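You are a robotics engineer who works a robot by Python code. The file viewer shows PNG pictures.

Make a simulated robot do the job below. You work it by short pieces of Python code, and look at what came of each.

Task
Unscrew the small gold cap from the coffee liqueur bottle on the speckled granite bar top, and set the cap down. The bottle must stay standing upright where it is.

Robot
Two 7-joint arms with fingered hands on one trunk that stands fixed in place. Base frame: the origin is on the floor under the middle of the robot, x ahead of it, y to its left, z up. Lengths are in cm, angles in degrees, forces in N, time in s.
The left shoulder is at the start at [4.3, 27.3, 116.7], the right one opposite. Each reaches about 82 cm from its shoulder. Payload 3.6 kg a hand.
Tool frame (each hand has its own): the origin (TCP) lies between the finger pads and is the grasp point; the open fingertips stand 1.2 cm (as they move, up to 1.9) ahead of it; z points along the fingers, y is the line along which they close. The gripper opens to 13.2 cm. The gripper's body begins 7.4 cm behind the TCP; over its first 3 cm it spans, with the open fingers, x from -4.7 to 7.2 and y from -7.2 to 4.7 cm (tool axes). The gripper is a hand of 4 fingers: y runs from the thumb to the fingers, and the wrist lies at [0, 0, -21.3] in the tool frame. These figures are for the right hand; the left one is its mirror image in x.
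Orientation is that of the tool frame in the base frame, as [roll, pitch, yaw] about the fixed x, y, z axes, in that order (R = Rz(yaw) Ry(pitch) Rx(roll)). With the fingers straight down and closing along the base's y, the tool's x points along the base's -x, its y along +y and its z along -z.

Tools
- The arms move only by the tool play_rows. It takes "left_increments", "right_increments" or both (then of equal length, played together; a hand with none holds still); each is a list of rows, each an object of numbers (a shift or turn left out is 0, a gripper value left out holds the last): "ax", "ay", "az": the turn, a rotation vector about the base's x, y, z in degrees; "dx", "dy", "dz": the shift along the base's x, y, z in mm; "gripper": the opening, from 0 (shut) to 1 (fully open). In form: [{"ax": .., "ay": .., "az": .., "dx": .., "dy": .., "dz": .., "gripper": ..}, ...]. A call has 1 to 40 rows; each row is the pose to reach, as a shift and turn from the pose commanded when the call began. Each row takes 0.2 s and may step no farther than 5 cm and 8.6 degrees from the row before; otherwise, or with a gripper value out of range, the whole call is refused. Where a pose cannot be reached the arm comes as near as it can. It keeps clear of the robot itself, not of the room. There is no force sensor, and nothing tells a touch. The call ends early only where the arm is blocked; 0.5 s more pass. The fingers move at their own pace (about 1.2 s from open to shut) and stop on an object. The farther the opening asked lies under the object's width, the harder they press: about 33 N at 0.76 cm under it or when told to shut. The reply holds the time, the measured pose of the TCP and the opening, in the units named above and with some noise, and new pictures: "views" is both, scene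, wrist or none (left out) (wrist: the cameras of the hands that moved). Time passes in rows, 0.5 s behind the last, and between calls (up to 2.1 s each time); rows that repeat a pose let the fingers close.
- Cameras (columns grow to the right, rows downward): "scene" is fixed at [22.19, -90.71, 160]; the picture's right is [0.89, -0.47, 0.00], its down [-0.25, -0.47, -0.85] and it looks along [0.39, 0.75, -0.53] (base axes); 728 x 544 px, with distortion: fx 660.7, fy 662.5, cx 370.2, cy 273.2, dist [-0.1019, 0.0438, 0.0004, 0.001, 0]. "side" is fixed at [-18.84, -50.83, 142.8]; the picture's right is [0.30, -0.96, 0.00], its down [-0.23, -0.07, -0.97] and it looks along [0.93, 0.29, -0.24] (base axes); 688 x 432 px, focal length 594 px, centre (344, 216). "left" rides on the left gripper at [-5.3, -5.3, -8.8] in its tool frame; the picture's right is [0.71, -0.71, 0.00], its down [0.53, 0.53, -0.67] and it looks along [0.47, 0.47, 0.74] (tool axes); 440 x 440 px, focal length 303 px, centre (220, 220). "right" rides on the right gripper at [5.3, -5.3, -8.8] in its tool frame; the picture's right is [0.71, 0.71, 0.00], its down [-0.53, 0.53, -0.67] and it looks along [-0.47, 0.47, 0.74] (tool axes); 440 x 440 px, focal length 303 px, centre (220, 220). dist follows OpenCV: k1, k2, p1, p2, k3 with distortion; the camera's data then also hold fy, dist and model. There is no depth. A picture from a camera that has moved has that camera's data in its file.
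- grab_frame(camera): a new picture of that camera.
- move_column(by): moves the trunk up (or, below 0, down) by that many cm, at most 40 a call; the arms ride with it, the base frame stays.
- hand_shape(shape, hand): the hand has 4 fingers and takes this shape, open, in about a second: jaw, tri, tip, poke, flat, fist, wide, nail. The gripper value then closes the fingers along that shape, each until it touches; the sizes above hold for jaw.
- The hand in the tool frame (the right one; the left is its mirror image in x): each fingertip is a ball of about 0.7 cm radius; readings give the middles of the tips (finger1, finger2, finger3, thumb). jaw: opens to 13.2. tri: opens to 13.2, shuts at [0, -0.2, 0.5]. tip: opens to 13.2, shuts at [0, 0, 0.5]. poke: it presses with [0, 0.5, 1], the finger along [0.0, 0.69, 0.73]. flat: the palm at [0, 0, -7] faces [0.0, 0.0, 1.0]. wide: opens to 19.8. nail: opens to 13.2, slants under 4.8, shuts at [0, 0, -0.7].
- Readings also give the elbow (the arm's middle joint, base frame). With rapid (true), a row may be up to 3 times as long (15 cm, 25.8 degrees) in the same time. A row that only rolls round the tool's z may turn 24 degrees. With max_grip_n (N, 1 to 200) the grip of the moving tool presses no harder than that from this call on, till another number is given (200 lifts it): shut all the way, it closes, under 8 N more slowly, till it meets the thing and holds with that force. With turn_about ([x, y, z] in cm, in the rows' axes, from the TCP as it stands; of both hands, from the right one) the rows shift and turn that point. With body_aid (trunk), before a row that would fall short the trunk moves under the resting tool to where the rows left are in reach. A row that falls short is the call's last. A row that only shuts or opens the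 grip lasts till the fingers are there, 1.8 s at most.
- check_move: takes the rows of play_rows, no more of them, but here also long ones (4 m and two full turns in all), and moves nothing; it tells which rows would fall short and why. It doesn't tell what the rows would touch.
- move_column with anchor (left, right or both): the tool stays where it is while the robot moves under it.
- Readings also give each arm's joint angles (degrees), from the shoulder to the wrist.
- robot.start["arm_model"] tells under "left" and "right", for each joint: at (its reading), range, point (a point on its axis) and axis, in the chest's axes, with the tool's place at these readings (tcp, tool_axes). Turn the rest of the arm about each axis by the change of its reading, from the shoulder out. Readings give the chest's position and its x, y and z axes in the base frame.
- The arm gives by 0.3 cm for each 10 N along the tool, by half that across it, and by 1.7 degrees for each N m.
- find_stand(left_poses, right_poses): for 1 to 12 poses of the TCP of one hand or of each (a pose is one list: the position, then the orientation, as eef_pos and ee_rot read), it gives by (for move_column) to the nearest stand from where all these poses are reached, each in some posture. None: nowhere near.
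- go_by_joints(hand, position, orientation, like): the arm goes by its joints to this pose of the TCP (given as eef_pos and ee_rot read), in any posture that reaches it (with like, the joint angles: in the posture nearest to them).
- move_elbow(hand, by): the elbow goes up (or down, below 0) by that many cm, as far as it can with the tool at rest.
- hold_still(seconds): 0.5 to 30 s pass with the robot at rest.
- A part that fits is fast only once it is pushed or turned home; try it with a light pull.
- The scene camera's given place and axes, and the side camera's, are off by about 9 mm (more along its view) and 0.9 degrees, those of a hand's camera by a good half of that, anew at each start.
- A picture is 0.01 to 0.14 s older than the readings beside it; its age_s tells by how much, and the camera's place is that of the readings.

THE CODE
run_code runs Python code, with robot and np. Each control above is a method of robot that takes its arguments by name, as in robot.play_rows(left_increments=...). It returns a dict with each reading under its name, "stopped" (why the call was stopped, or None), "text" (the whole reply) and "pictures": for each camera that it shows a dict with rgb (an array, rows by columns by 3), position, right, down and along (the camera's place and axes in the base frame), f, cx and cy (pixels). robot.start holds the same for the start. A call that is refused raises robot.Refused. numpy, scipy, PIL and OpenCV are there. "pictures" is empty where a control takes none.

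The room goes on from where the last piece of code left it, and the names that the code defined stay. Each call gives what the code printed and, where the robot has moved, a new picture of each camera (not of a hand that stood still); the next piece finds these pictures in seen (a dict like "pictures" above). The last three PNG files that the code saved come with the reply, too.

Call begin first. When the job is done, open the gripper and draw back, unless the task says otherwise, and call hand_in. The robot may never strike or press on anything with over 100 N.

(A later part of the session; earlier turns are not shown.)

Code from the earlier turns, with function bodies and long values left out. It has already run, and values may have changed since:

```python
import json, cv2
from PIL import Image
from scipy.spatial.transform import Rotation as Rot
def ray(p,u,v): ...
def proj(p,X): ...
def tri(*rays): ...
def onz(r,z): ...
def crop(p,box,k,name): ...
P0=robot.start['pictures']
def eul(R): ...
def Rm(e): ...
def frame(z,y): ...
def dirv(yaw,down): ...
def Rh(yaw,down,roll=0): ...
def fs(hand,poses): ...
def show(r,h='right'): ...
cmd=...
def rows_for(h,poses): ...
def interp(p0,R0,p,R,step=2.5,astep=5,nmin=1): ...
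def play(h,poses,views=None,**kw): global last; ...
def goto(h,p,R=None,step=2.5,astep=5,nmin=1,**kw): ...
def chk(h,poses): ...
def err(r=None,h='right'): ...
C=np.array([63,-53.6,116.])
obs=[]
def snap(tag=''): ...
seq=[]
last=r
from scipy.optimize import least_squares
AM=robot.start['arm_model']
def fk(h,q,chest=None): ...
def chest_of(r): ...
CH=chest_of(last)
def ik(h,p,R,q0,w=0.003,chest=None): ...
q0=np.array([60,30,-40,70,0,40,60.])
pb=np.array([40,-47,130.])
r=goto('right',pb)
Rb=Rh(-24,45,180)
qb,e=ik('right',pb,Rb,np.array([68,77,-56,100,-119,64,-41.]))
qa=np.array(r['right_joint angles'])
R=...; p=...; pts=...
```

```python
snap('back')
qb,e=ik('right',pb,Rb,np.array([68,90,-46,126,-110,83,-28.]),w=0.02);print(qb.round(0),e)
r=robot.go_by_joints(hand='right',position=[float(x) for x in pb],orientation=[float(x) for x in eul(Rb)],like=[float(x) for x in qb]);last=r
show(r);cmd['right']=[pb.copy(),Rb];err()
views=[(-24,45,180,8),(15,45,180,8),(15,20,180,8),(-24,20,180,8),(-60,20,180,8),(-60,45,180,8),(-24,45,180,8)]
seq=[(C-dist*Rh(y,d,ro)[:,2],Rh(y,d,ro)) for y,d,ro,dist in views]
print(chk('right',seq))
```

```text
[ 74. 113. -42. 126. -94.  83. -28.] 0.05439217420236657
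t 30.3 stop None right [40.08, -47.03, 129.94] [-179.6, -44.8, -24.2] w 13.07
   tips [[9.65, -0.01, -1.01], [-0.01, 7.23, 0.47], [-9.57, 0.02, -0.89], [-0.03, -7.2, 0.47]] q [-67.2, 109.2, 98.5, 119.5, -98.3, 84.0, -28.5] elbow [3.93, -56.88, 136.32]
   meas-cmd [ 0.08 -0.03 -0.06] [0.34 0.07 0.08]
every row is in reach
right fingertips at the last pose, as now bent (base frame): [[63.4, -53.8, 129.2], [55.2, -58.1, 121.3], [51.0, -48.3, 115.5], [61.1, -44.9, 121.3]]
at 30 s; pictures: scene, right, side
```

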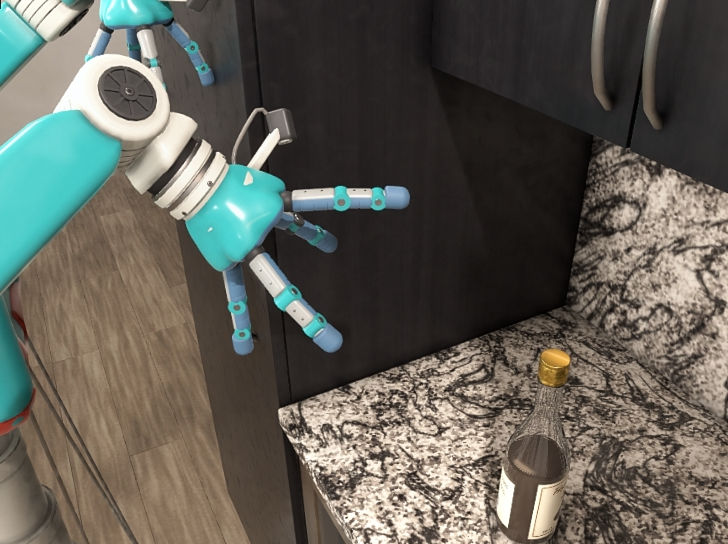

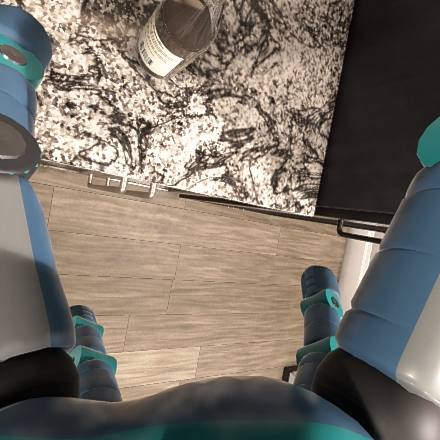

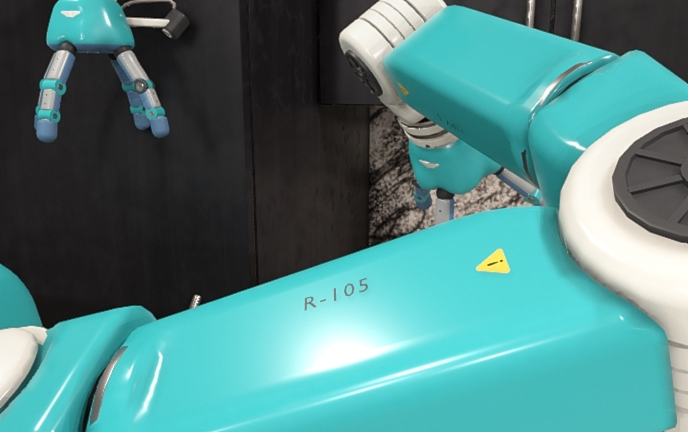

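```python
pb2=np.array([42,-47,125.])
qb,e=ik('right',pb2,Rb,np.array([30,70,-10,120,-130,90,-28.]),w=0.003);print(qb.round(0),e)
qa=np.array(last['right_joint angles'])
for t in np.linspace(0,1,9):
    p,R,pts,_=fk('right',qa+(qb-qa)*t);print(p.round(0),pts[3].round(0),pts[5].round(0))
```

```text
[  31.   83.   10.  126. -114.  105.  -32.] 0.0012176766787944805
[ 40. -47. 130.] [  4. -57. 136.] [ 26. -41. 145.]
[ 39. -50. 130.] [  3. -58. 135.] [ 25. -42. 145.]
[ 38. -52. 130.] [  2. -58. 133.] [ 24. -44. 144.]
[ 37. -53. 129.] [  1. -59. 131.] [ 24. -45. 144.]
[ 37. -54. 128.] [  2. -59. 129.] [ 24. -46. 143.]
[ 37. -54. 127.] [  4. -59. 127.] [ 24. -46. 142.]
[ 39. -52. 126.] [  6. -59. 125.] [ 25. -45. 141.]
[ 40. -50. 125.] [  9. -59. 124.] [ 27. -43. 140.]
[ 42. -47. 125.] [ 12. -58. 124.] [ 28. -41. 140.]
at 30 s; pictures: none, as the robot has not moved
```

```python
r=robot.go_by_joints(hand='right',position=[float(x) for x in pb2],orientation=[float(x) for x in eul(Rb)],like=[float(x) for x in qb]);last=r
show(r);cmd['right']=[pb2.copy(),Rb];err()
print(chk('right',seq))
```

```text
t 34.1 stop None right [41.97, -47.02, 124.93] [180.0, -45.0, -24.1] w 13.07
   tips [[9.65, -0.01, -1.01], [-0.01, 7.23, 0.47], [-9.57, 0.02, -0.89], [-0.03, -7.2, 0.47]] q [28.2, 90.7, 8.0, 125.9, -109.3, 97.3, -28.9] elbow [9.51, -58.68, 126.7]
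   meas-cmd [-0.03 -0.02 -0.07] [-0.   0.  -0.1]
every row is in reach
right fingertips at the last pose, as now bent (base frame): [[63.4, -53.8, 129.2], [55.2, -58.1, 121.3], [51.0, -48.3, 115.5], [61.1, -44.9, 121.3]]
at 34 s; pictures: scene, right, side
```

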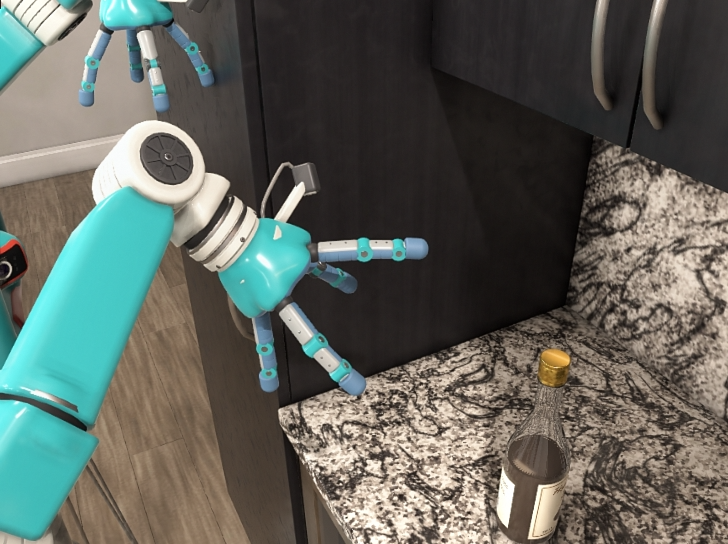

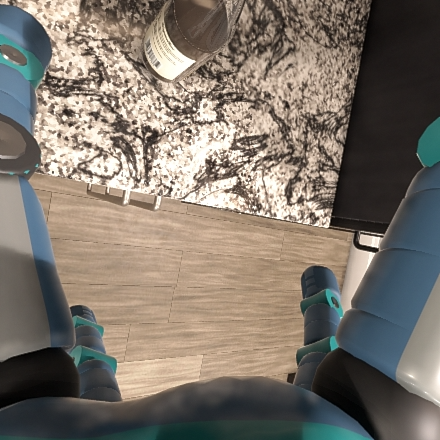

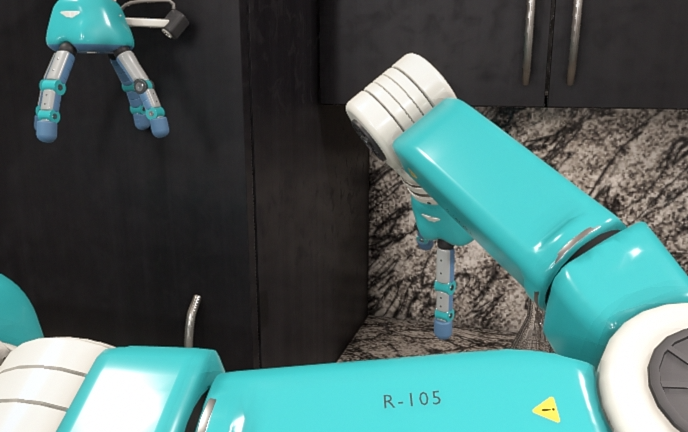

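```python
for (y,d,ro,dist),(p,R) in zip(views,seq):
    r=goto('right',p,R);show(r);err()
    if r['stopped']: break
    snap(f'v{y}_{d}')
def sheet(ims,name,n=4):
    h,w=ims[0].shape[:2];rows=(len(ims)+n-1)//n
    S=np.zeros((rows*h,n*w,3),np.uint8)
    for i,im in enumerate(ims): S[i//n*h:(i//n+1)*h,i%n*w:(i%n+1)*w]=im
    Image.fromarray(S).save(name)
sheet([o['pics']['right']['rgb'] for o in obs[2:]],'a.png')
```

```text
t 36.0 stop None right [57.72, -51.25, 121.65] [-179.9, -44.8, -24.1] w 13.07
   tips [[9.65, -0.01, -1.01], [-0.01, 7.23, 0.47], [-9.57, 0.02, -0.89], [-0.03, -7.2, 0.47]] q [54.0, 73.2, -22.2, 93.3, -127.0, 87.4, -45.6] elbow [20.29, -54.5, 123.38]
   meas-cmd [-0.11  0.05 -0.01] [ 0.15  0.15 -0.03]
t 38.3 stop None right [57.56, -55.13, 121.69] [179.9, -44.9, 15.0] w 13.07
   tips [[9.65, -0.01, -1.01], [-0.01, 7.23, 0.47], [-9.57, 0.02, -0.89], [-0.03, -7.2, 0.47]] q [46.4, 75.9, -9.8, 73.9, -95.7, 76.7, -103.3] elbow [17.58, -55.88, 122.93]
   meas-cmd [ 0.02 -0.07  0.03] [-0.09  0.08 -0.07]
t 40.1 stop None right [55.78, -55.57, 118.72] [-179.9, -70.3, 15.0] w 13.07
   tips [[9.65, -0.01, -1.01], [-0.01, 7.23, 0.47], [-9.57, 0.02, -0.89], [-0.03, -7.2, 0.47]] q [14.6, 69.1, 13.9, 89.3, -91.3, 48.6, -110.3] elbow [10.0, -57.04, 114.69]
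   meas-cmd [ 0.04 -0.02 -0.02] [ 0.11 -0.28  0.09]
t 42.5 stop None right [56.18, -50.63, 118.61] [179.9, -70.1, -24.0] w 13.07
   tips [[9.65, -0.01, -1.01], [-0.01, 7.23, 0.47], [-9.57, 0.02, -0.89], [-0.03, -7.2, 0.47]] q [26.0, 60.9, -2.6, 114.2, -161.5, 76.0, -40.8] elbow [15.56, -54.05, 112.12]
   meas-cmd [ 0.05 -0.09 -0.13] [-0.07 -0.08 -0.09]
t 44.9 stop None right [59.18, -47.1, 118.78] [179.6, -70.1, -59.8] w 13.07
   tips [[9.65, -0.01, -1.01], [-0.01, 7.23, 0.47], [-9.57, 0.02, -0.89], [-0.03, -7.2, 0.47]] q [69.9, 60.6, -58.1, 94.2, -162.8, 108.2, 0.5] elbow [27.53, -48.83, 123.29]
   meas-cmd [-0.06 -0.01  0.04] [-0.15  0.07 -0.18]
t 46.7 stop None right [60.24, -48.66, 121.7] [179.9, -44.8, -60.2] w 13.07
   tips [[9.65, -0.01, -1.01], [-0.01, 7.23, 0.47], [-9.57, 0.02, -0.89], [-0.03, -7.2, 0.47]] q [81.6, 63.4, -57.9, 77.6, -132.6, 102.3, -8.8] elbow [27.67, -48.28, 129.14]
   meas-cmd [0.07 0.04 0.04] [ 0.14  0.16 -0.27]
t 49.0 stop None right [57.73, -51.14, 121.63] [179.9, -45.0, -24.0] w 13.07
   tips [[9.65, -0.01, -1.01], [-0.01, 7.23, 0.47], [-9.57, 0.02, -0.89], [-0.03, -7.2, 0.47]] q [68.9, 84.6, -49.8, 94.4, -116.0, 74.6, -37.4] elbow [17.97, -55.56, 129.78]
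   meas-cmd [-0.1   0.16 -0.03] [-0.06  0.03 -0.07]
at 49 s; pictures: scene, right, side, a.png
```

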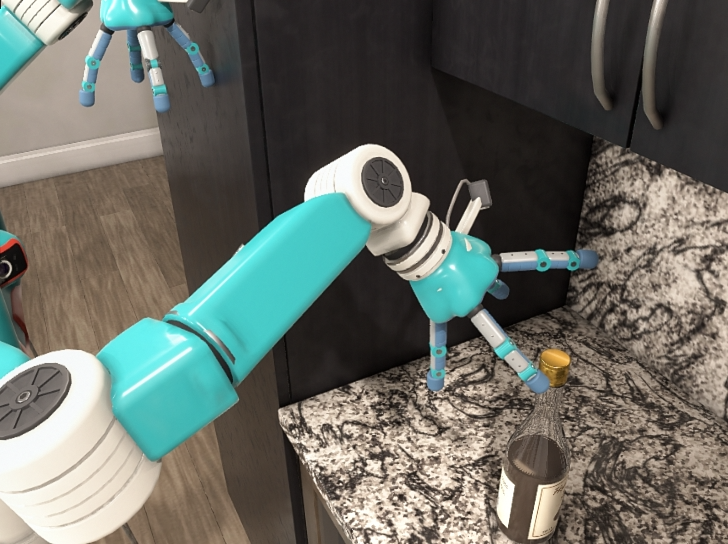

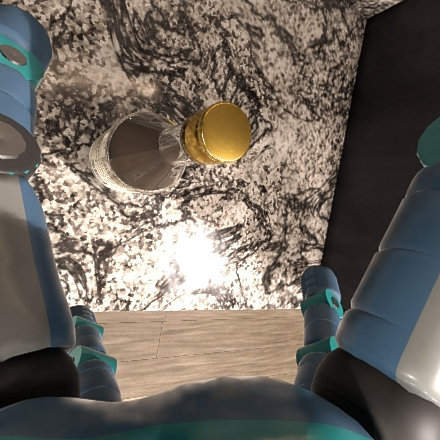

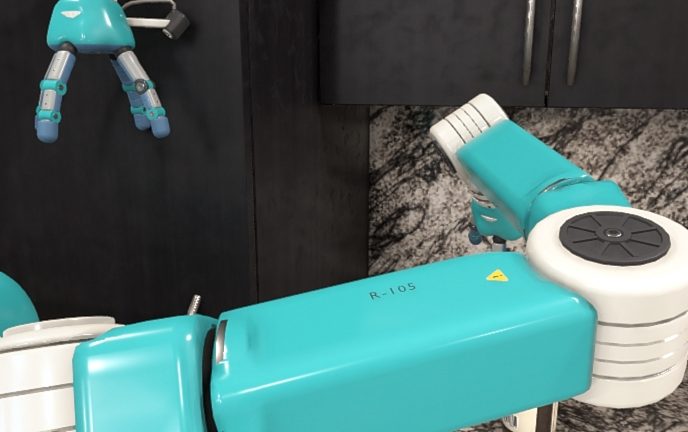

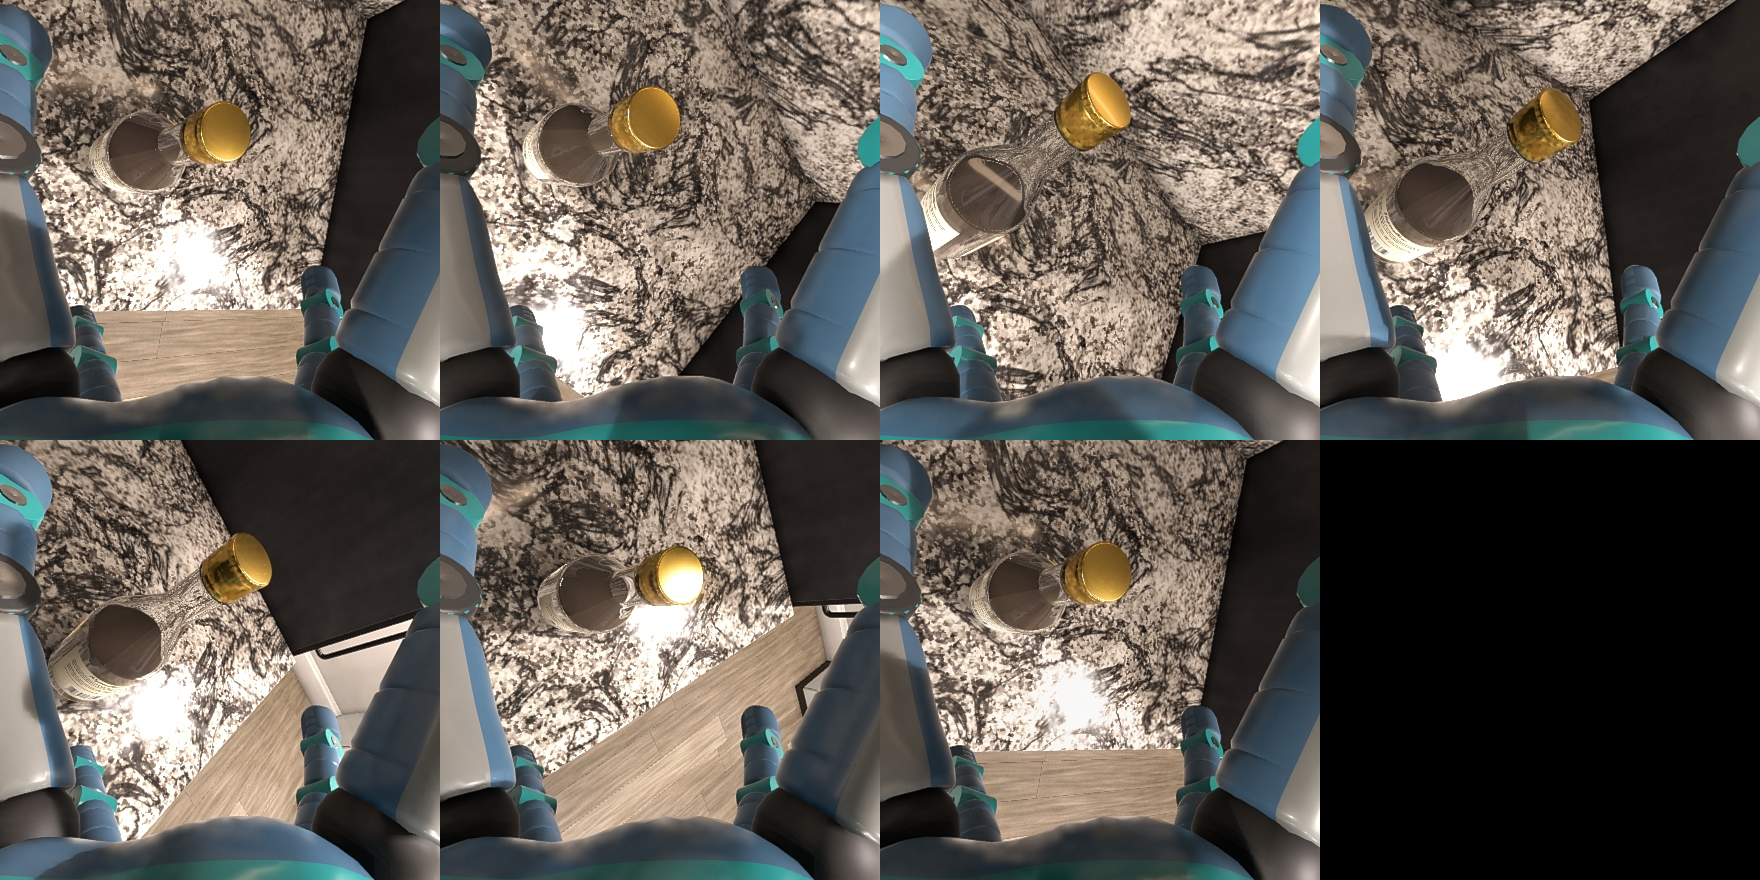

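```python
def goldmask(rgb):
    hsv=cv2.cvtColor(rgb,cv2.COLOR_RGB2HSV)
    m=((hsv[...,0]>=12)&(hsv[...,0]<=35)&(hsv[...,1]>130)&(hsv[...,2]>50)).astype(np.uint8)
    m=cv2.morphologyEx(m,cv2.MORPH_OPEN,np.ones((2,2),np.uint8),anchor=(0,0)) if False else m
    m=cv2.morphologyEx(m,cv2.MORPH_OPEN,np.ones((3,3),np.uint8))
    m2=cv2.morphologyEx(m,cv2.MORPH_CLOSE,np.ones((7,7),np.uint8))
    n,lab,st,_=cv2.connectedComponentsWithStats(m2)
    if n<2: return None
    k=1+np.argmax(st[1:,4]);return (lab==k)
TH=np.radians(np.arange(0,360,15));DD=np.stack([np.cos(TH),np.sin(TH)],1)
def supp(rgb):
    m=goldmask(rgb);v,u=np.nonzero(m);return (np.stack([u,v],1)@DD.T).max(0)+0.5
ph=np.linspace(0,2*np.pi,72,endpoint=False)
def cyl(c,r,h): 
    ring=np.stack([np.cos(ph)*r,np.sin(ph)*r,0*ph],1);return np.r_[c+ring,c+ring-[0,0,h]]
def camfix(p,e):
    A=np.stack([p['right'],p['down'],p['along']],1);q=dict(p)
    q['position']=np.array(p['position'])+A@e[:3];B=A@Rot.from_rotvec(np.radians(e[3:6])).as_matrix()
    q['right'],q['down'],q['along']=B.T;return q
use=[o for o in obs if o['tag']!='v-60_45']
for o in use: o['s']=supp(o['pics']['right']['rgb'])
def res(x):
    out=[]
    for o in use:
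        uv=proj(camfix(o['pics']['right'],x[5:11]),cyl(x[:3],x[3],x[4]))
        out.append(((uv@DD.T).max(0)-o['s'])/4)
    return np.r_[np.concatenate(out),x[5:8]/0.3,x[8:11]/0.4]
s=least_squares(res,np.r_[63,-53.6,117.3,1.6,2.8,np.zeros(6)],loss='soft_l1');X=s.x
print(X.round(2));print(np.sqrt(np.diag(np.linalg.inv(s.jac.T@s.jac))).round(2))
print((res(X)[:-6].reshape(len(use),-1)*4).std(1).round(2))
ims=[]
for o in use:
    im=o['pics']['right']['rgb'].copy();uv=proj(camfix(o['pics']['right'],X[5:11]),cyl(X[:3],X[3],X[4]))
    c=uv.mean(0).astype(int);im=cv2.resize(im,None,fx=3,fy=3,interpolation=cv2.INTER_CUBIC)
    for u,v in uv: cv2.circle(im,(int(u*3+1),int(v*3+1)),1,(255,0,0),-1)
    im=np.pad(im,((180,180),(180,180),(0,0)));ims.append(im[c[1]*3:c[1]*3+360,c[0]*3:c[0]*3+360])
sheet(ims,'a.png')
```

```text
[ 6.1640e+01 -5.3260e+01  1.1819e+02  1.4800e+00  2.5600e+00  1.8000e-01
  3.3000e-01 -3.0000e-02 -4.7000e-01  6.0000e-02  8.0000e-02]
[0.06 0.05 0.09 0.04 0.12 0.13 0.22 0.27 0.48 0.32 0.4 ]
[1.11 1.13 1.1  1.07 1.5  0.91 0.87 1.16]
at 49 s; pictures: a.png
```

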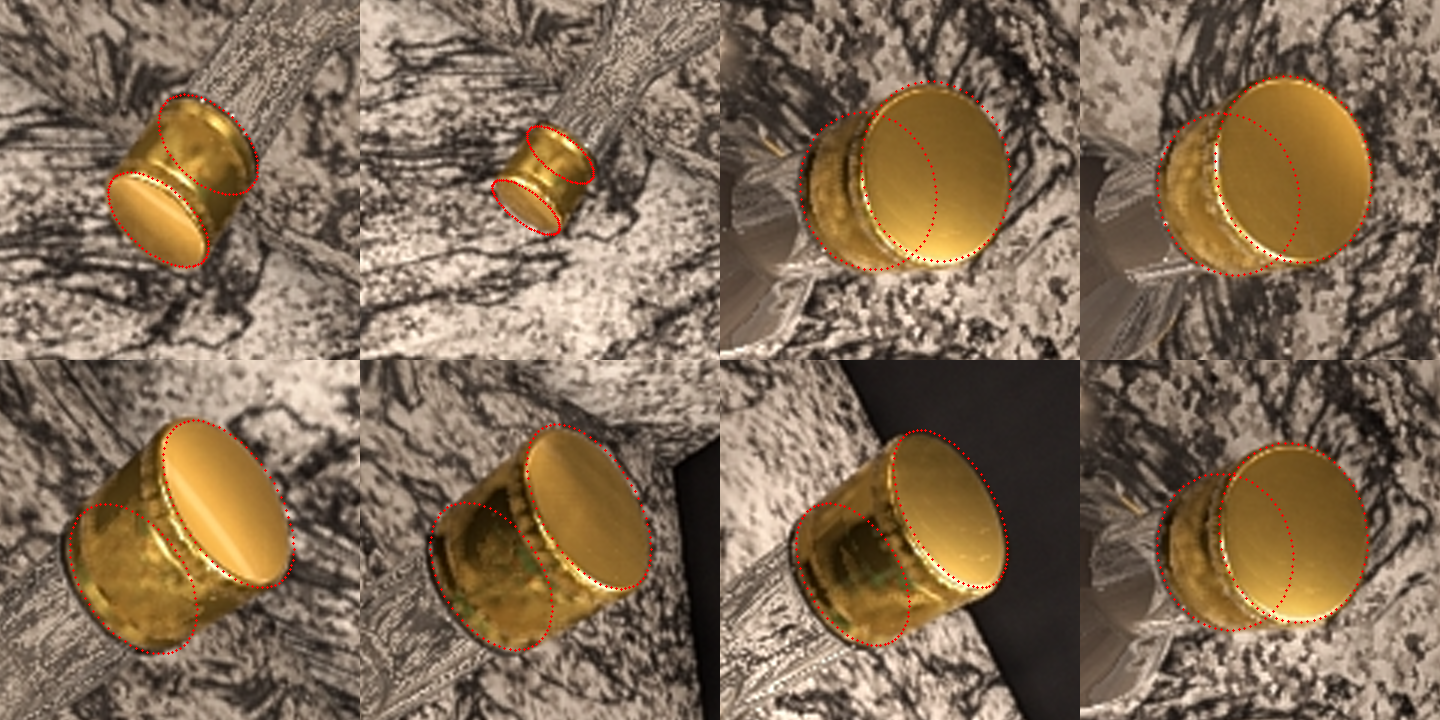

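```python
CAP=X[:3].copy();ME=X[5:11].copy()
G=CAP-[0,0,1.3]
def gp(yaw,dn=45,back=0,dz=0,G_=None):
    R=Rh(yaw,dn,180);g=G if G_ is None else G_
    return g-(0.5+back)*R[:,2]+[0,0,dz],R
r=goto('right',*gp(-50,back=7))
r=robot.play_rows(right_increments=[{'gripper':0.45}]);show(r)
print(chk('right',[gp(y) for y in range(-50,31,8)]))
r=goto('right',*gp(-50),step=1.0);show(r);err()
o=snap('around');show(o['r'])
crop(o['pics']['scene'],(450,290,630,544),4,'a.png')
crop(o['pics']['right'],(100,100,340,340),4,'b.png')
```

```text
t 53.3 stop None right [58.23, -49.37, 122.24] [-180.0, -44.7, -49.9] w 5.94
   tips [[9.5, -0.01, -0.78], [0.0, 3.57, 0.46], [-9.74, 0.04, -0.99], [0.05, -3.59, 0.55]] q [77.8, 71.7, -54.6, 88.7, -128.3, 97.4, -14.0] elbow [24.15, -51.51, 129.69]
every row is in reach
right fingertips at the last pose, as now bent (base frame): [[66.6, -50.4, 124.5], [63.4, -56.4, 116.9], [54.8, -57.2, 111.1], [59.8, -50.1, 116.9]]
t 55.3 stop None right [61.29, -53.05, 117.25] [-179.9, -44.8, -49.8] w 5.95
   tips [[9.5, -0.01, -0.78], [0.0, 3.57, 0.46], [-9.51, -0.05, -0.87], [0.05, -3.59, 0.55]] q [73.4, 69.4, -56.6, 79.1, -131.3, 87.1, -17.3] elbow [24.74, -51.27, 127.28]
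   meas-cmd [-0.12 -0.06  0.  ] [0.2  0.07 0.27]
t 55.6 stop None right [61.29, -53.04, 117.25] [-179.9, -44.8, -49.8] w 5.95
   tips [[9.5, -0.01, -0.78], [0.0, 3.57, 0.46], [-9.51, -0.05, -0.87], [0.05, -3.59, 0.55]] q [73.4, 69.4, -56.6, 79.2, -131.3, 87.1, -17.3] elbow [24.74, -51.27, 127.28]
at 56 s; pictures: scene, right, side, a.png, b.png
```

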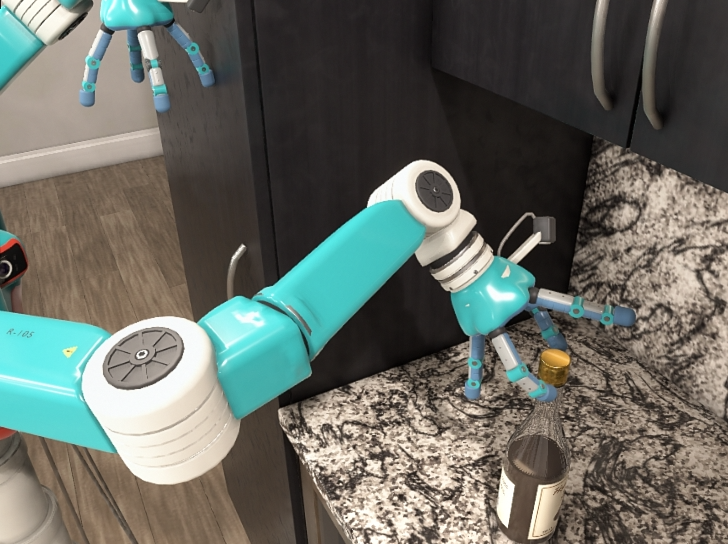

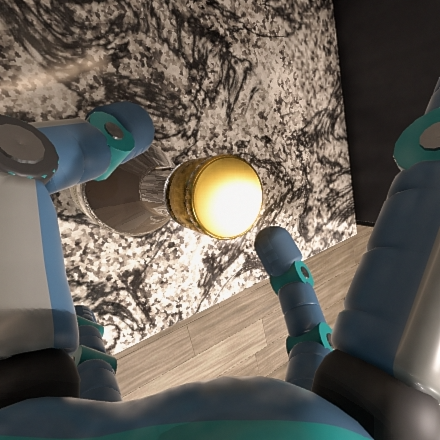

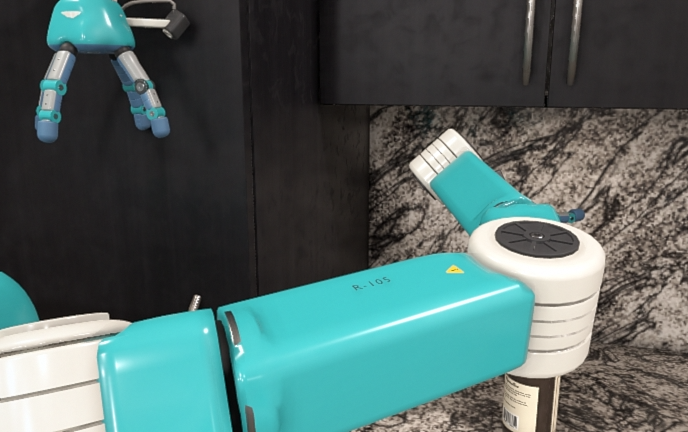

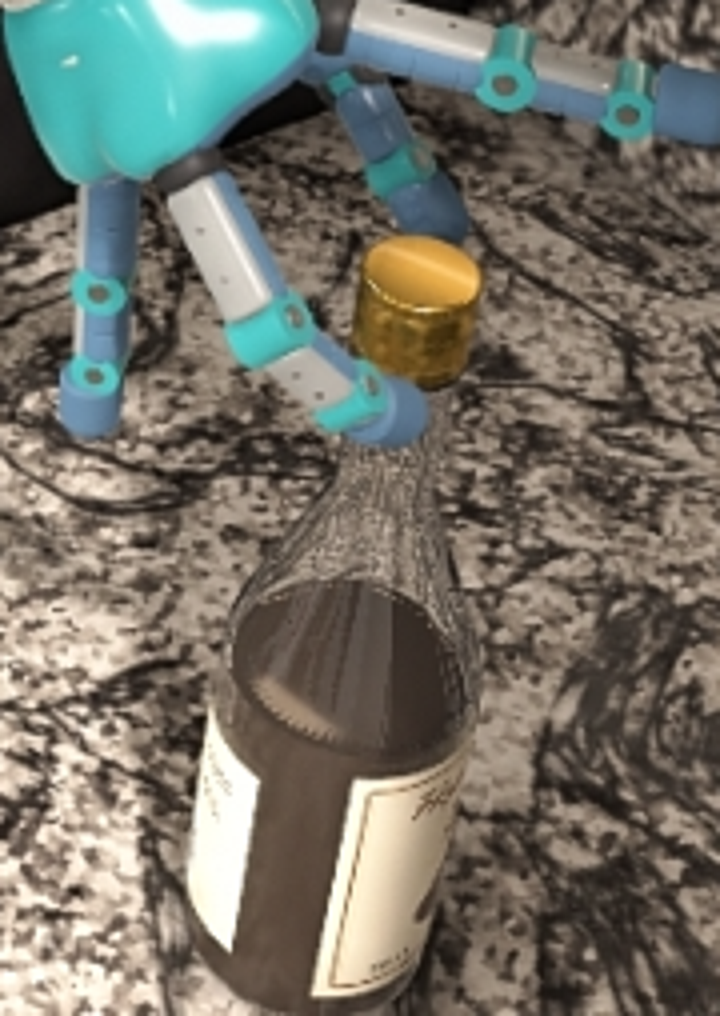

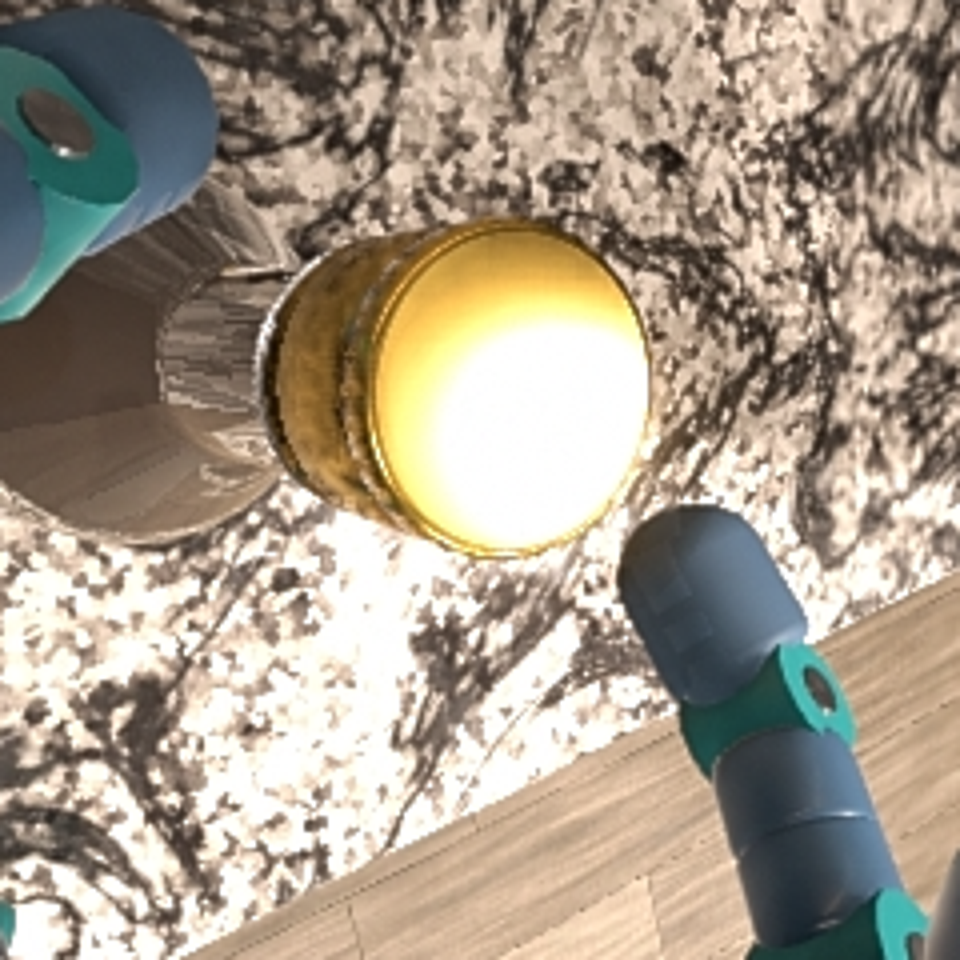

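```python
def tipsW(r,h='right'):
    return np.array(r[h+'_eef_pos'])+np.array(r[h+'_fingertips'])@Rm(r[h+'_ee_rot']).T
def overlay(o,name='b.png',capc=None,k=3,box=(60,60,360,360)):
    p=camfix(o['pics']['right'],ME);im=cv2.resize(p['rgb'],None,fx=k,fy=k,interpolation=cv2.INTER_CUBIC)
    for u,v in proj(p,cyl(CAP if capc is None else capc,1.5,2.62)): cv2.circle(im,(int(u*k+1),int(v*k+1)),1,(255,0,0),-1)
    for t in tipsW(o['r'])[[1,3]]:
        u,v=proj(p,t)[0];d=(t-p['position'])@p['along']
        cv2.circle(im,(int(u*k+1),int(v*k+1)),int(0.7*p['f']/d*k),(0,255,0),1)
    Image.fromarray(im[box[1]*k:box[3]*k,box[0]*k:box[2]*k]).save(name)
overlay(o);print(tipsW(o['r']).round(2),tipsW(o['r'])[[1,3]].mean(0))
```

```text
[[ 65.29 -57.76 124.5 ]
 [ 58.78 -55.59 116.92]
 [ 56.58 -47.39 111.17]
 [ 64.3  -51.04 116.9 ]] [ 61.53943265 -53.3183053  116.90929556]
at 56 s; pictures: b.png
```

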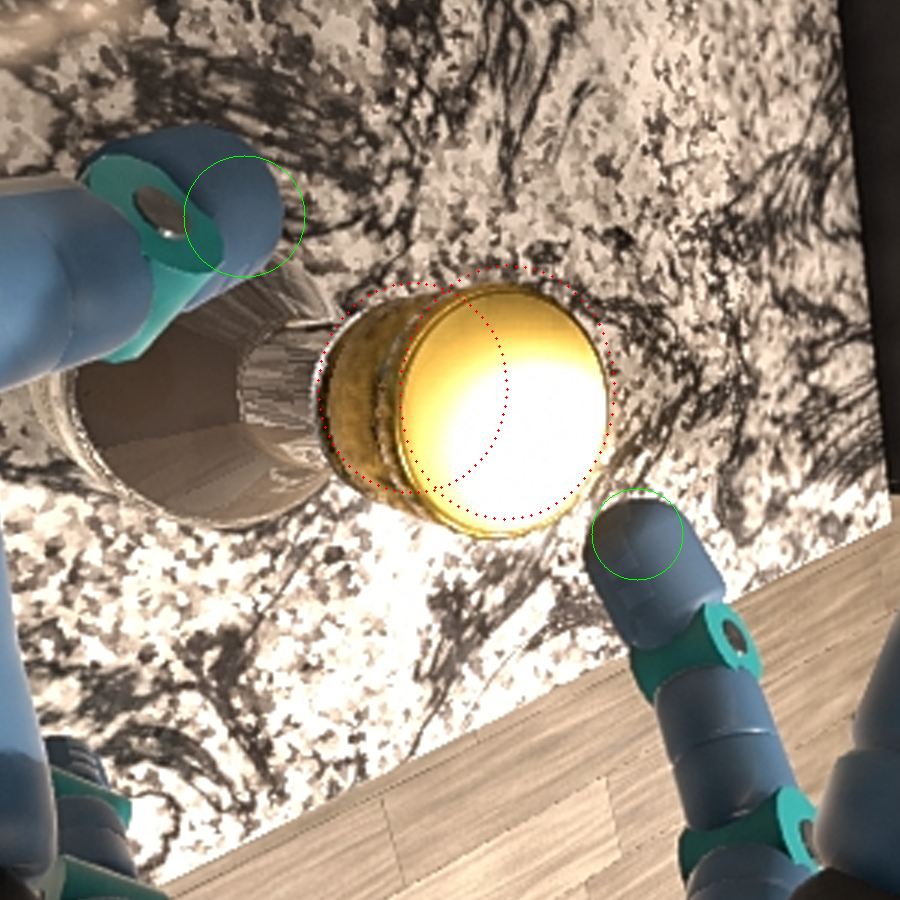

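```python
def cam_from(pose,p):
    pos,R=pose;q=dict(p)
    q['position']=pos+R@CAMT[0];q['right'],q['down'],q['along']=(R@CAMT[1]).T;return q
# nominal mount from data
Ts=[];As=[]
for o in obs:
    p=o['pics']['right'];R=Rm(o['r']['right_ee_rot']);Ts.append(R.T@(p['position']-np.array(o['r']['right_eef_pos'])));As.append(R.T@np.stack([p['right'],p['down'],p['along']],1))
print(np.array(Ts).round(2))
U,_,Vt=np.linalg.svd(np.mean(As,0));CAMT=(np.mean(Ts,0),U@Vt)
def goldmask(rgb):
    hsv=cv2.cvtColor(rgb,cv2.COLOR_RGB2HSV)
    m=((hsv[...,0]>=12)&(hsv[...,0]<=35)&(hsv[...,1]>120)&(hsv[...,2]>40)).astype(np.uint8)
    m=cv2.morphologyEx(m,cv2.MORPH_OPEN,np.ones((3,3),np.uint8))
    m2=cv2.morphologyEx(m,cv2.MORPH_CLOSE,np.ones((7,7),np.uint8))
    n,lab,st,_=cv2.connectedComponentsWithStats(m2)
    if n<2: return None
    k=1+np.argmax(st[1:,4]);return (lab==k)
use=list(obs)
for o in use: o['s']=supp(o['pics']['right']['rgb'])
for mode in ('meas','cmd','pic'):
    def cam(o):
        p=o['pics']['right']
        return p if mode=='pic' else cam_from(o['cmd'] if mode=='cmd' else (np.array(o['r']['right_eef_pos']),Rm(o['r']['right_ee_rot'])),p)
    def res(x):
        out=[((proj(camfix(cam(o),x[5:11]),cyl(x[:3],x[3],x[4]))@DD.T).max(0)-o['s'])/3 for o in use]
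        return np.r_[np.concatenate(out),x[5:8]/0.3,x[8:11]/0.4]
    s=least_squares(res,X,loss='soft_l1');print(mode,s.x.round(2).tolist(),round(s.cost,1));print(np.median(np.abs(res(s.x)[:-6].reshape(len(use),-1)*3),1).round(2))
    globals()['X_'+mode]=s.x
```

```text
[[ 5.28 -5.22 -8.91]
 [ 5.42 -5.36 -8.66]
 [ 5.41 -5.34 -8.71]
 [ 5.4  -5.4  -8.7 ]
 [ 5.43 -5.43 -8.73]
 [ 5.26 -5.34 -8.66]
 [ 5.22 -5.4  -8.81]
 [ 5.29 -5.06 -8.71]
 [ 5.5  -5.28 -8.71]
 [ 5.33 -5.34 -8.85]]
meas [61.59, -53.37, 118.27, 1.46, 2.63, 0.55, 0.28, -0.03, -0.68, -0.77, -0.24] 60.8
[0.6  0.4  1.   1.94 0.74 0.83 0.96 0.83 0.92 2.5 ]
cmd [61.64, -53.4, 118.22, 1.45, 2.63, 0.48, 0.31, 0.13, -0.55, -0.42, -0.79] 55.3
[0.76 0.31 0.58 1.08 0.52 0.66 0.68 1.55 0.56 1.88]
pic [61.67, -53.24, 118.31, 1.45, 2.66, 0.36, 0.1, -0.07, -1.09, -0.32, -0.11] 55.9
[0.56 0.48 0.7  1.13 0.89 0.69 0.56 2.48 1.41 2.35]
at 56 s; pictures: none, as the robot has not moved
```

```python
CAP=np.array([61.61,-53.33,118.25]);G=CAP-[0,0,1.3];ME=X_cmd[5:11]
r=goto('right',*gp(-50))
r=robot.play_rows(right_increments=[{'gripper':0.29}]);show(r)
r=robot.play_rows(right_increments=[{'gripper':0.0}]*3,max_grip_n=4);last=r;show(r);err()
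o=snap('grip4');show(o['r'])
REF=P0['scene']
def cmpscene(p,name='a.png',box=(480,330,600,544),k=5):
    a=Image.fromarray(REF['rgb']).crop(box);b=Image.fromarray(p['rgb']).crop(box)
    a,b=[np.array(i.resize((i.width*k,i.height*k),Image.BICUBIC)) for i in (a,b)]
    c=np.stack([a.mean(2),b.mean(2),b.mean(2)],2).astype(np.uint8)
    Image.fromarray(np.concatenate([a,b,c],1)).save(name)
cmpscene(o['pics']['scene']);overlay(o)
```

```text
t 57.2 stop None right [61.26, -52.98, 117.32] [-179.8, -44.8, -49.9] w 3.58
   tips [[9.33, 0.01, -0.65], [-0.01, 2.36, 0.51], [-9.45, 0.05, -0.71], [0.0, -2.54, 0.49]] q [73.4, 69.4, -56.6, 79.2, -131.3, 87.1, -17.3] elbow [24.47, -51.2, 127.38]
t 58.6 stop None right [61.31, -52.98, 117.28] [-179.9, -44.8, -49.8] w 2.49
   tips [[8.92, 0.05, -0.25], [-0.03, 2.06, 0.58], [-8.96, 0.06, -0.38], [-0.01, -1.9, 0.66]] q [73.4, 69.4, -56.6, 79.2, -131.3, 87.0, -17.3] elbow [24.83, -51.55, 127.5]
   meas-cmd [-0.07  0.08 -0.02] [0.2  0.07 0.27]
t 59.2 stop None right [61.3, -52.94, 117.21] [-179.9, -44.8, -49.8] w 2.49
   tips [[8.49, -0.05, -0.16], [-0.03, 2.06, 0.58], [-8.35, -0.1, 0.03], [-0.01, -1.9, 0.66]] q [73.4, 69.4, -56.6, 79.2, -131.3, 87.1, -17.3] elbow [24.83, -51.55, 127.5]
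at 59 s; pictures: scene, right, side, a.png, b.png
```

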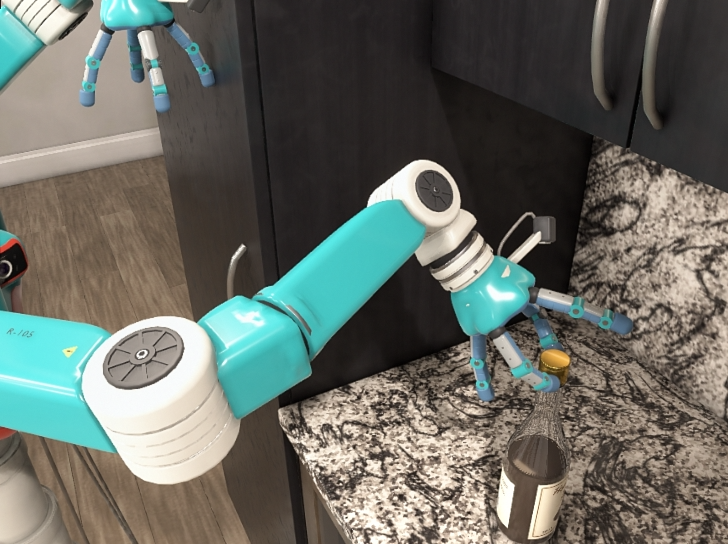

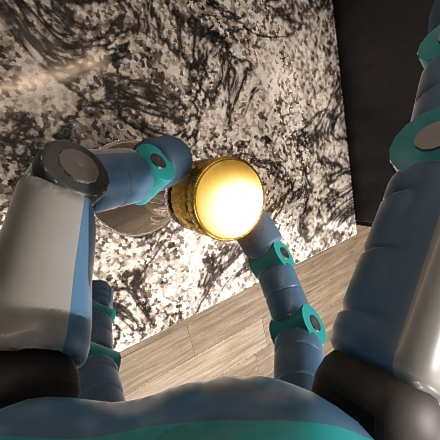

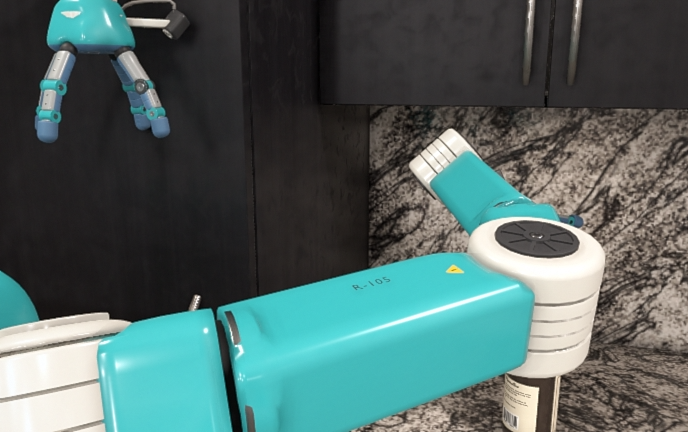

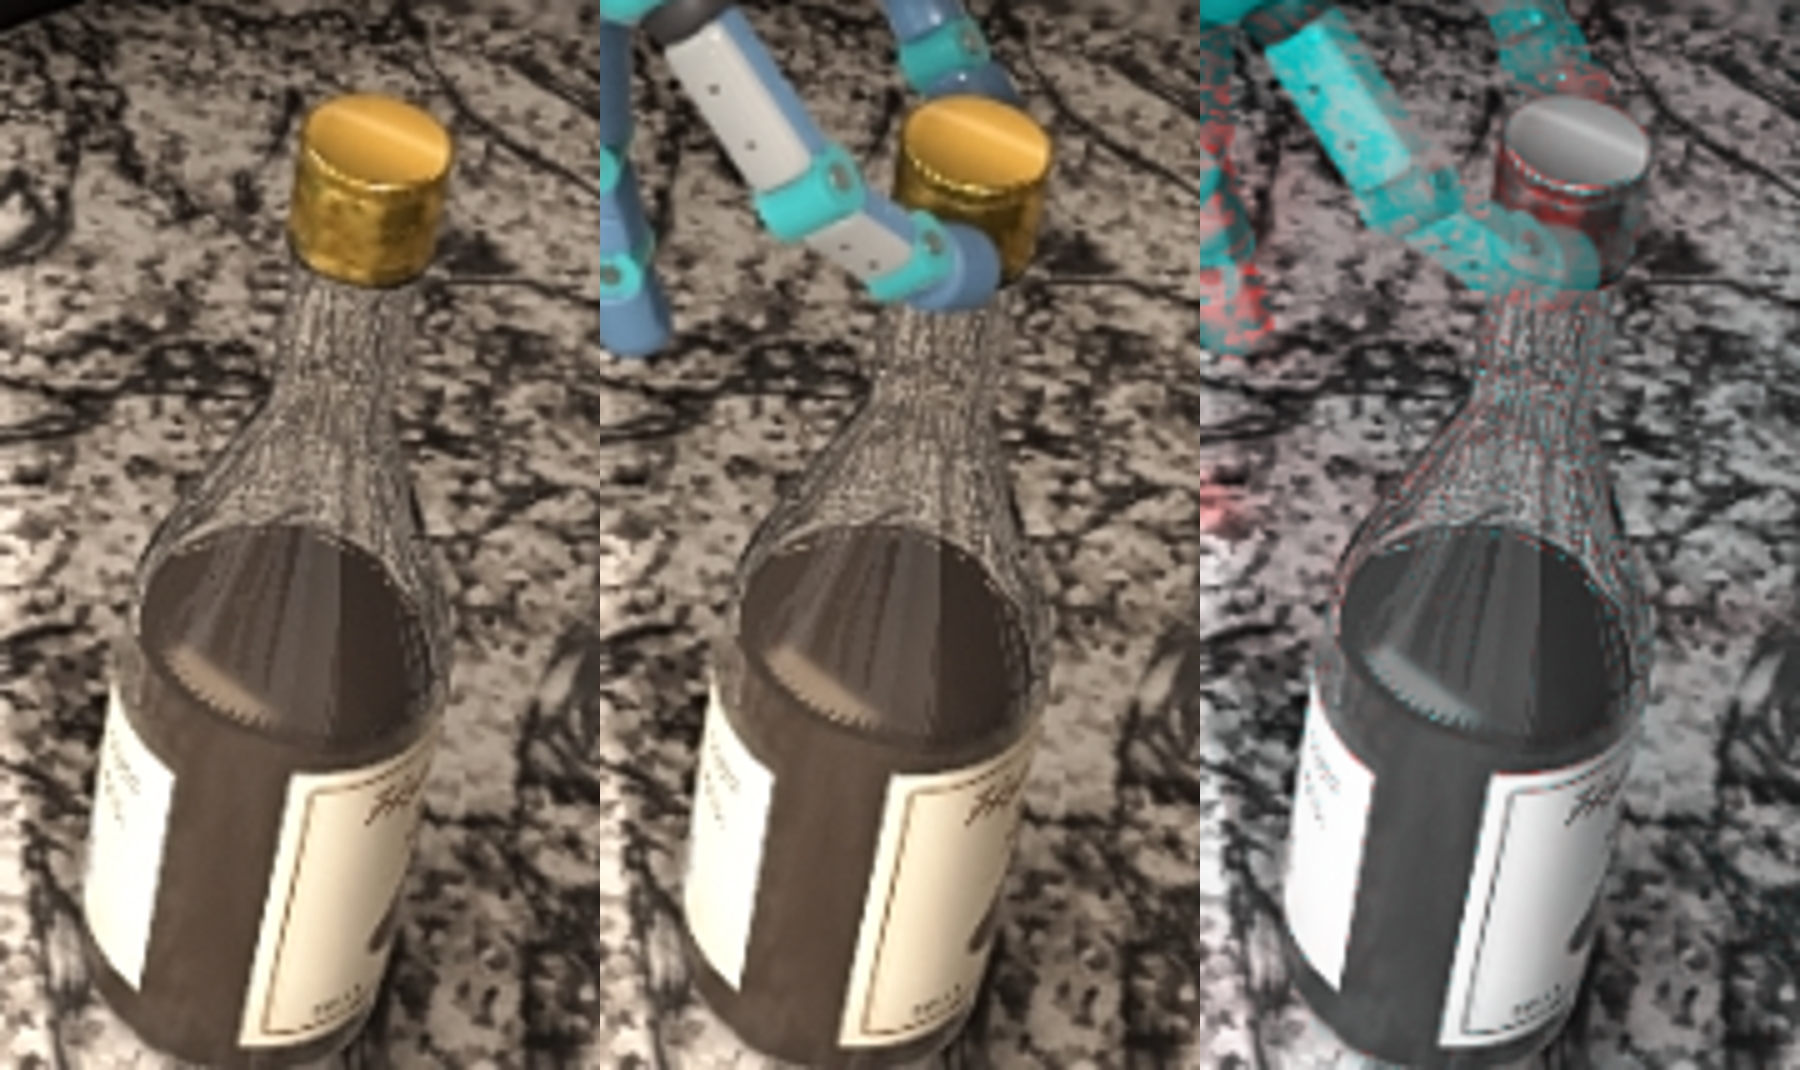

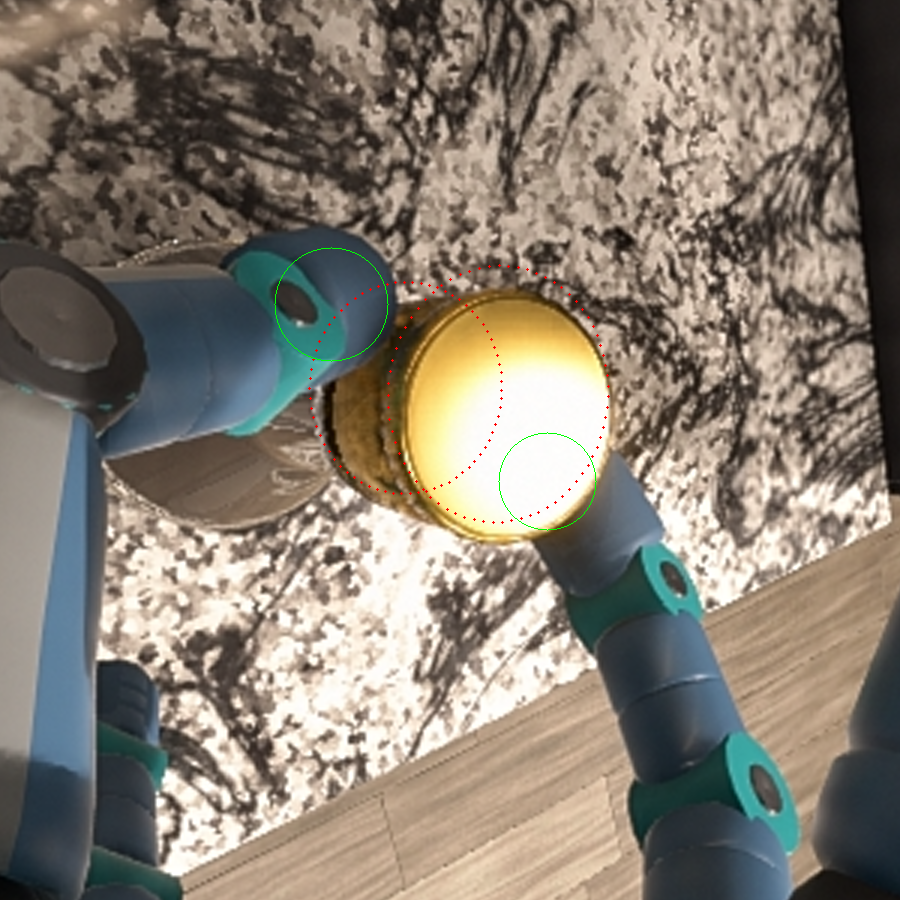

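```python
r=robot.hold_still(seconds=1.0);last=r;show(r);err()
r=robot.hold_still(seconds=1.0);last=r;show(r);err()
```

```text
t 60.2 stop None right [61.3, -52.94, 117.21] [-179.9, -44.8, -49.8] w 2.49
   tips [[8.35, -0.01, 0.0], [-0.03, 2.06, 0.58], [-8.35, -0.1, 0.03], [-0.01, -1.9, 0.66]] q [73.4, 69.4, -56.6, 79.2, -131.3, 87.1, -17.3] elbow [24.83, -51.55, 127.5]
   meas-cmd [-0.08  0.12 -0.09] [0.2  0.07 0.27]
t 61.2 stop None right [61.3, -52.94, 117.21] [-179.9, -44.8, -49.8] w 2.49
   tips [[8.35, -0.01, 0.0], [-0.03, 2.06, 0.58], [-8.35, -0.1, 0.03], [-0.01, -1.9, 0.66]] q [73.4, 69.4, -56.6, 79.2, -131.3, 87.1, -17.3] elbow [24.83, -51.55, 127.5]
   meas-cmd [-0.08  0.12 -0.09] [0.2  0.07 0.27]
at 61 s; pictures: scene, side
```

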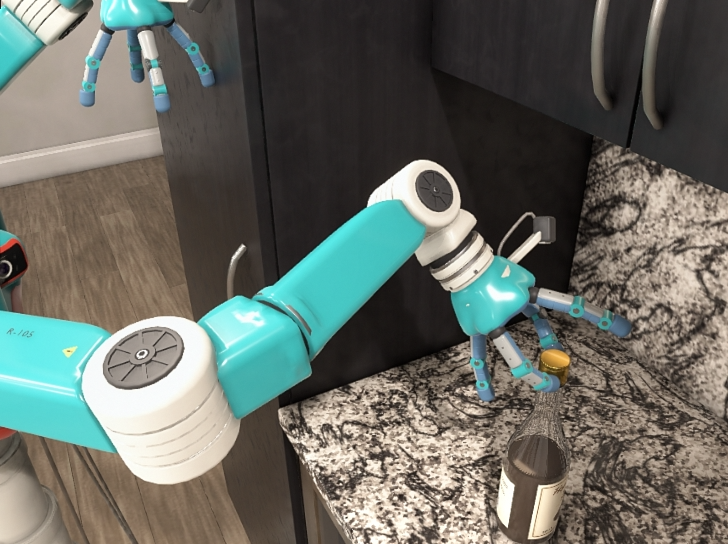

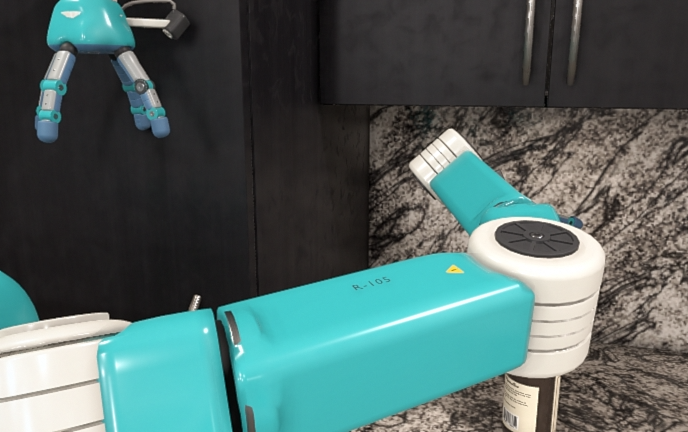

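```python
def edges(p):
    g=p['rgb'].astype(float).mean(2);out=[]
    for v in (495,505,515):
        row=g[v-1:v+2].mean(0);lab=[]
        for u in range(495,572):
            if (row[u]-140)*(row[u+1]-140)<0: lab.append(round(u+(140-row[u])/(row[u+1]-row[u]),1)*(1 if row[u+1]>row[u] else -1))
        out.append([float(x) for x in lab])
    return out
print(edges(REF))
def gpress(yaw,F,dn=45,dz=0):
    p,R=gp(yaw,dn,dz=dz);f=np.array([0,0,-F]);z=R[:,2];fa=(f@z)*z
    return p+0.03*fa+0.015*(f-fa),R
r=robot.play_rows(right_increments=[{'gripper':0.0}]*3,max_grip_n=40);last=r;show(r);err()
r=goto('right',*gpress(-50,20),nmin=4,views='both');show(r);err();print(edges(r['pictures']['scene']))
r=play('right',[gpress(y,20) for y in np.linspace(-50,-38,7)[1:]],views='both');show(r);err();print(edges(r['pictures']['scene']))
cmpscene(r['pictures']['scene'])
```

```text
[[497.5, -512.9, 535.7, -557.1], [495.2, -511.4, 533.6, -555.2], [497.2, -509.6, 531.5, -553.5]]
t 62.2 stop None right [61.3, -52.98, 117.18] [-179.8, -44.8, -49.9] w 2.55
   tips [[7.53, 0.0, 0.43], [-0.04, 2.01, 0.49], [-7.46, 0.02, 0.41], [0.05, -1.82, 0.47]] q [73.4, 69.4, -56.6, 79.1, -131.3, 87.0, -17.3] elbow [24.83, -51.55, 127.5]
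   meas-cmd [-0.08  0.08 -0.12] [0.24 0.02 0.24]
t 63.5 stop None right [61.41, -53.09, 117.11] [-179.7, -44.9, -50.0] w 2.54
   tips [[7.53, 0.0, 0.43], [-0.04, 2.01, 0.49], [-7.46, 0.02, 0.41], [0.05, -1.82, 0.47]] q [73.3, 69.2, -56.7, 78.8, -131.6, 86.6, -17.3] elbow [24.79, -51.15, 127.31]
   meas-cmd [-0.07  0.08  0.26] [ 0.21 -0.1   0.21]
[[497.4, -512.8, 535.4, -556.6], [495.3, -511.3, 533.4, -538.0, 538.0, -554.9], [497.2, -509.6, 531.4, -536.0, 536.0, -553.2]]
t 65.1 stop None right [61.41, -53.06, 117.06] [-179.5, -45.2, -38.6] w 2.57
   tips [[7.53, 0.0, 0.43], [-0.09, 1.93, 0.41], [-7.46, 0.02, 0.41], [-0.01, -1.65, 0.47]] q [69.9, 74.4, -54.8, 83.6, -127.2, 78.0, -25.9] elbow [22.47, -53.17, 127.27]
   meas-cmd [-0.04  0.14  0.21] [ 0.15 -0.38 -0.25]
[[-515.8, 539.3, -555.0], [-513.8, 537.1, -552.4], [-512.0, 534.9, -551.0]]
at 65 s; pictures: scene, right, side, a.png
```

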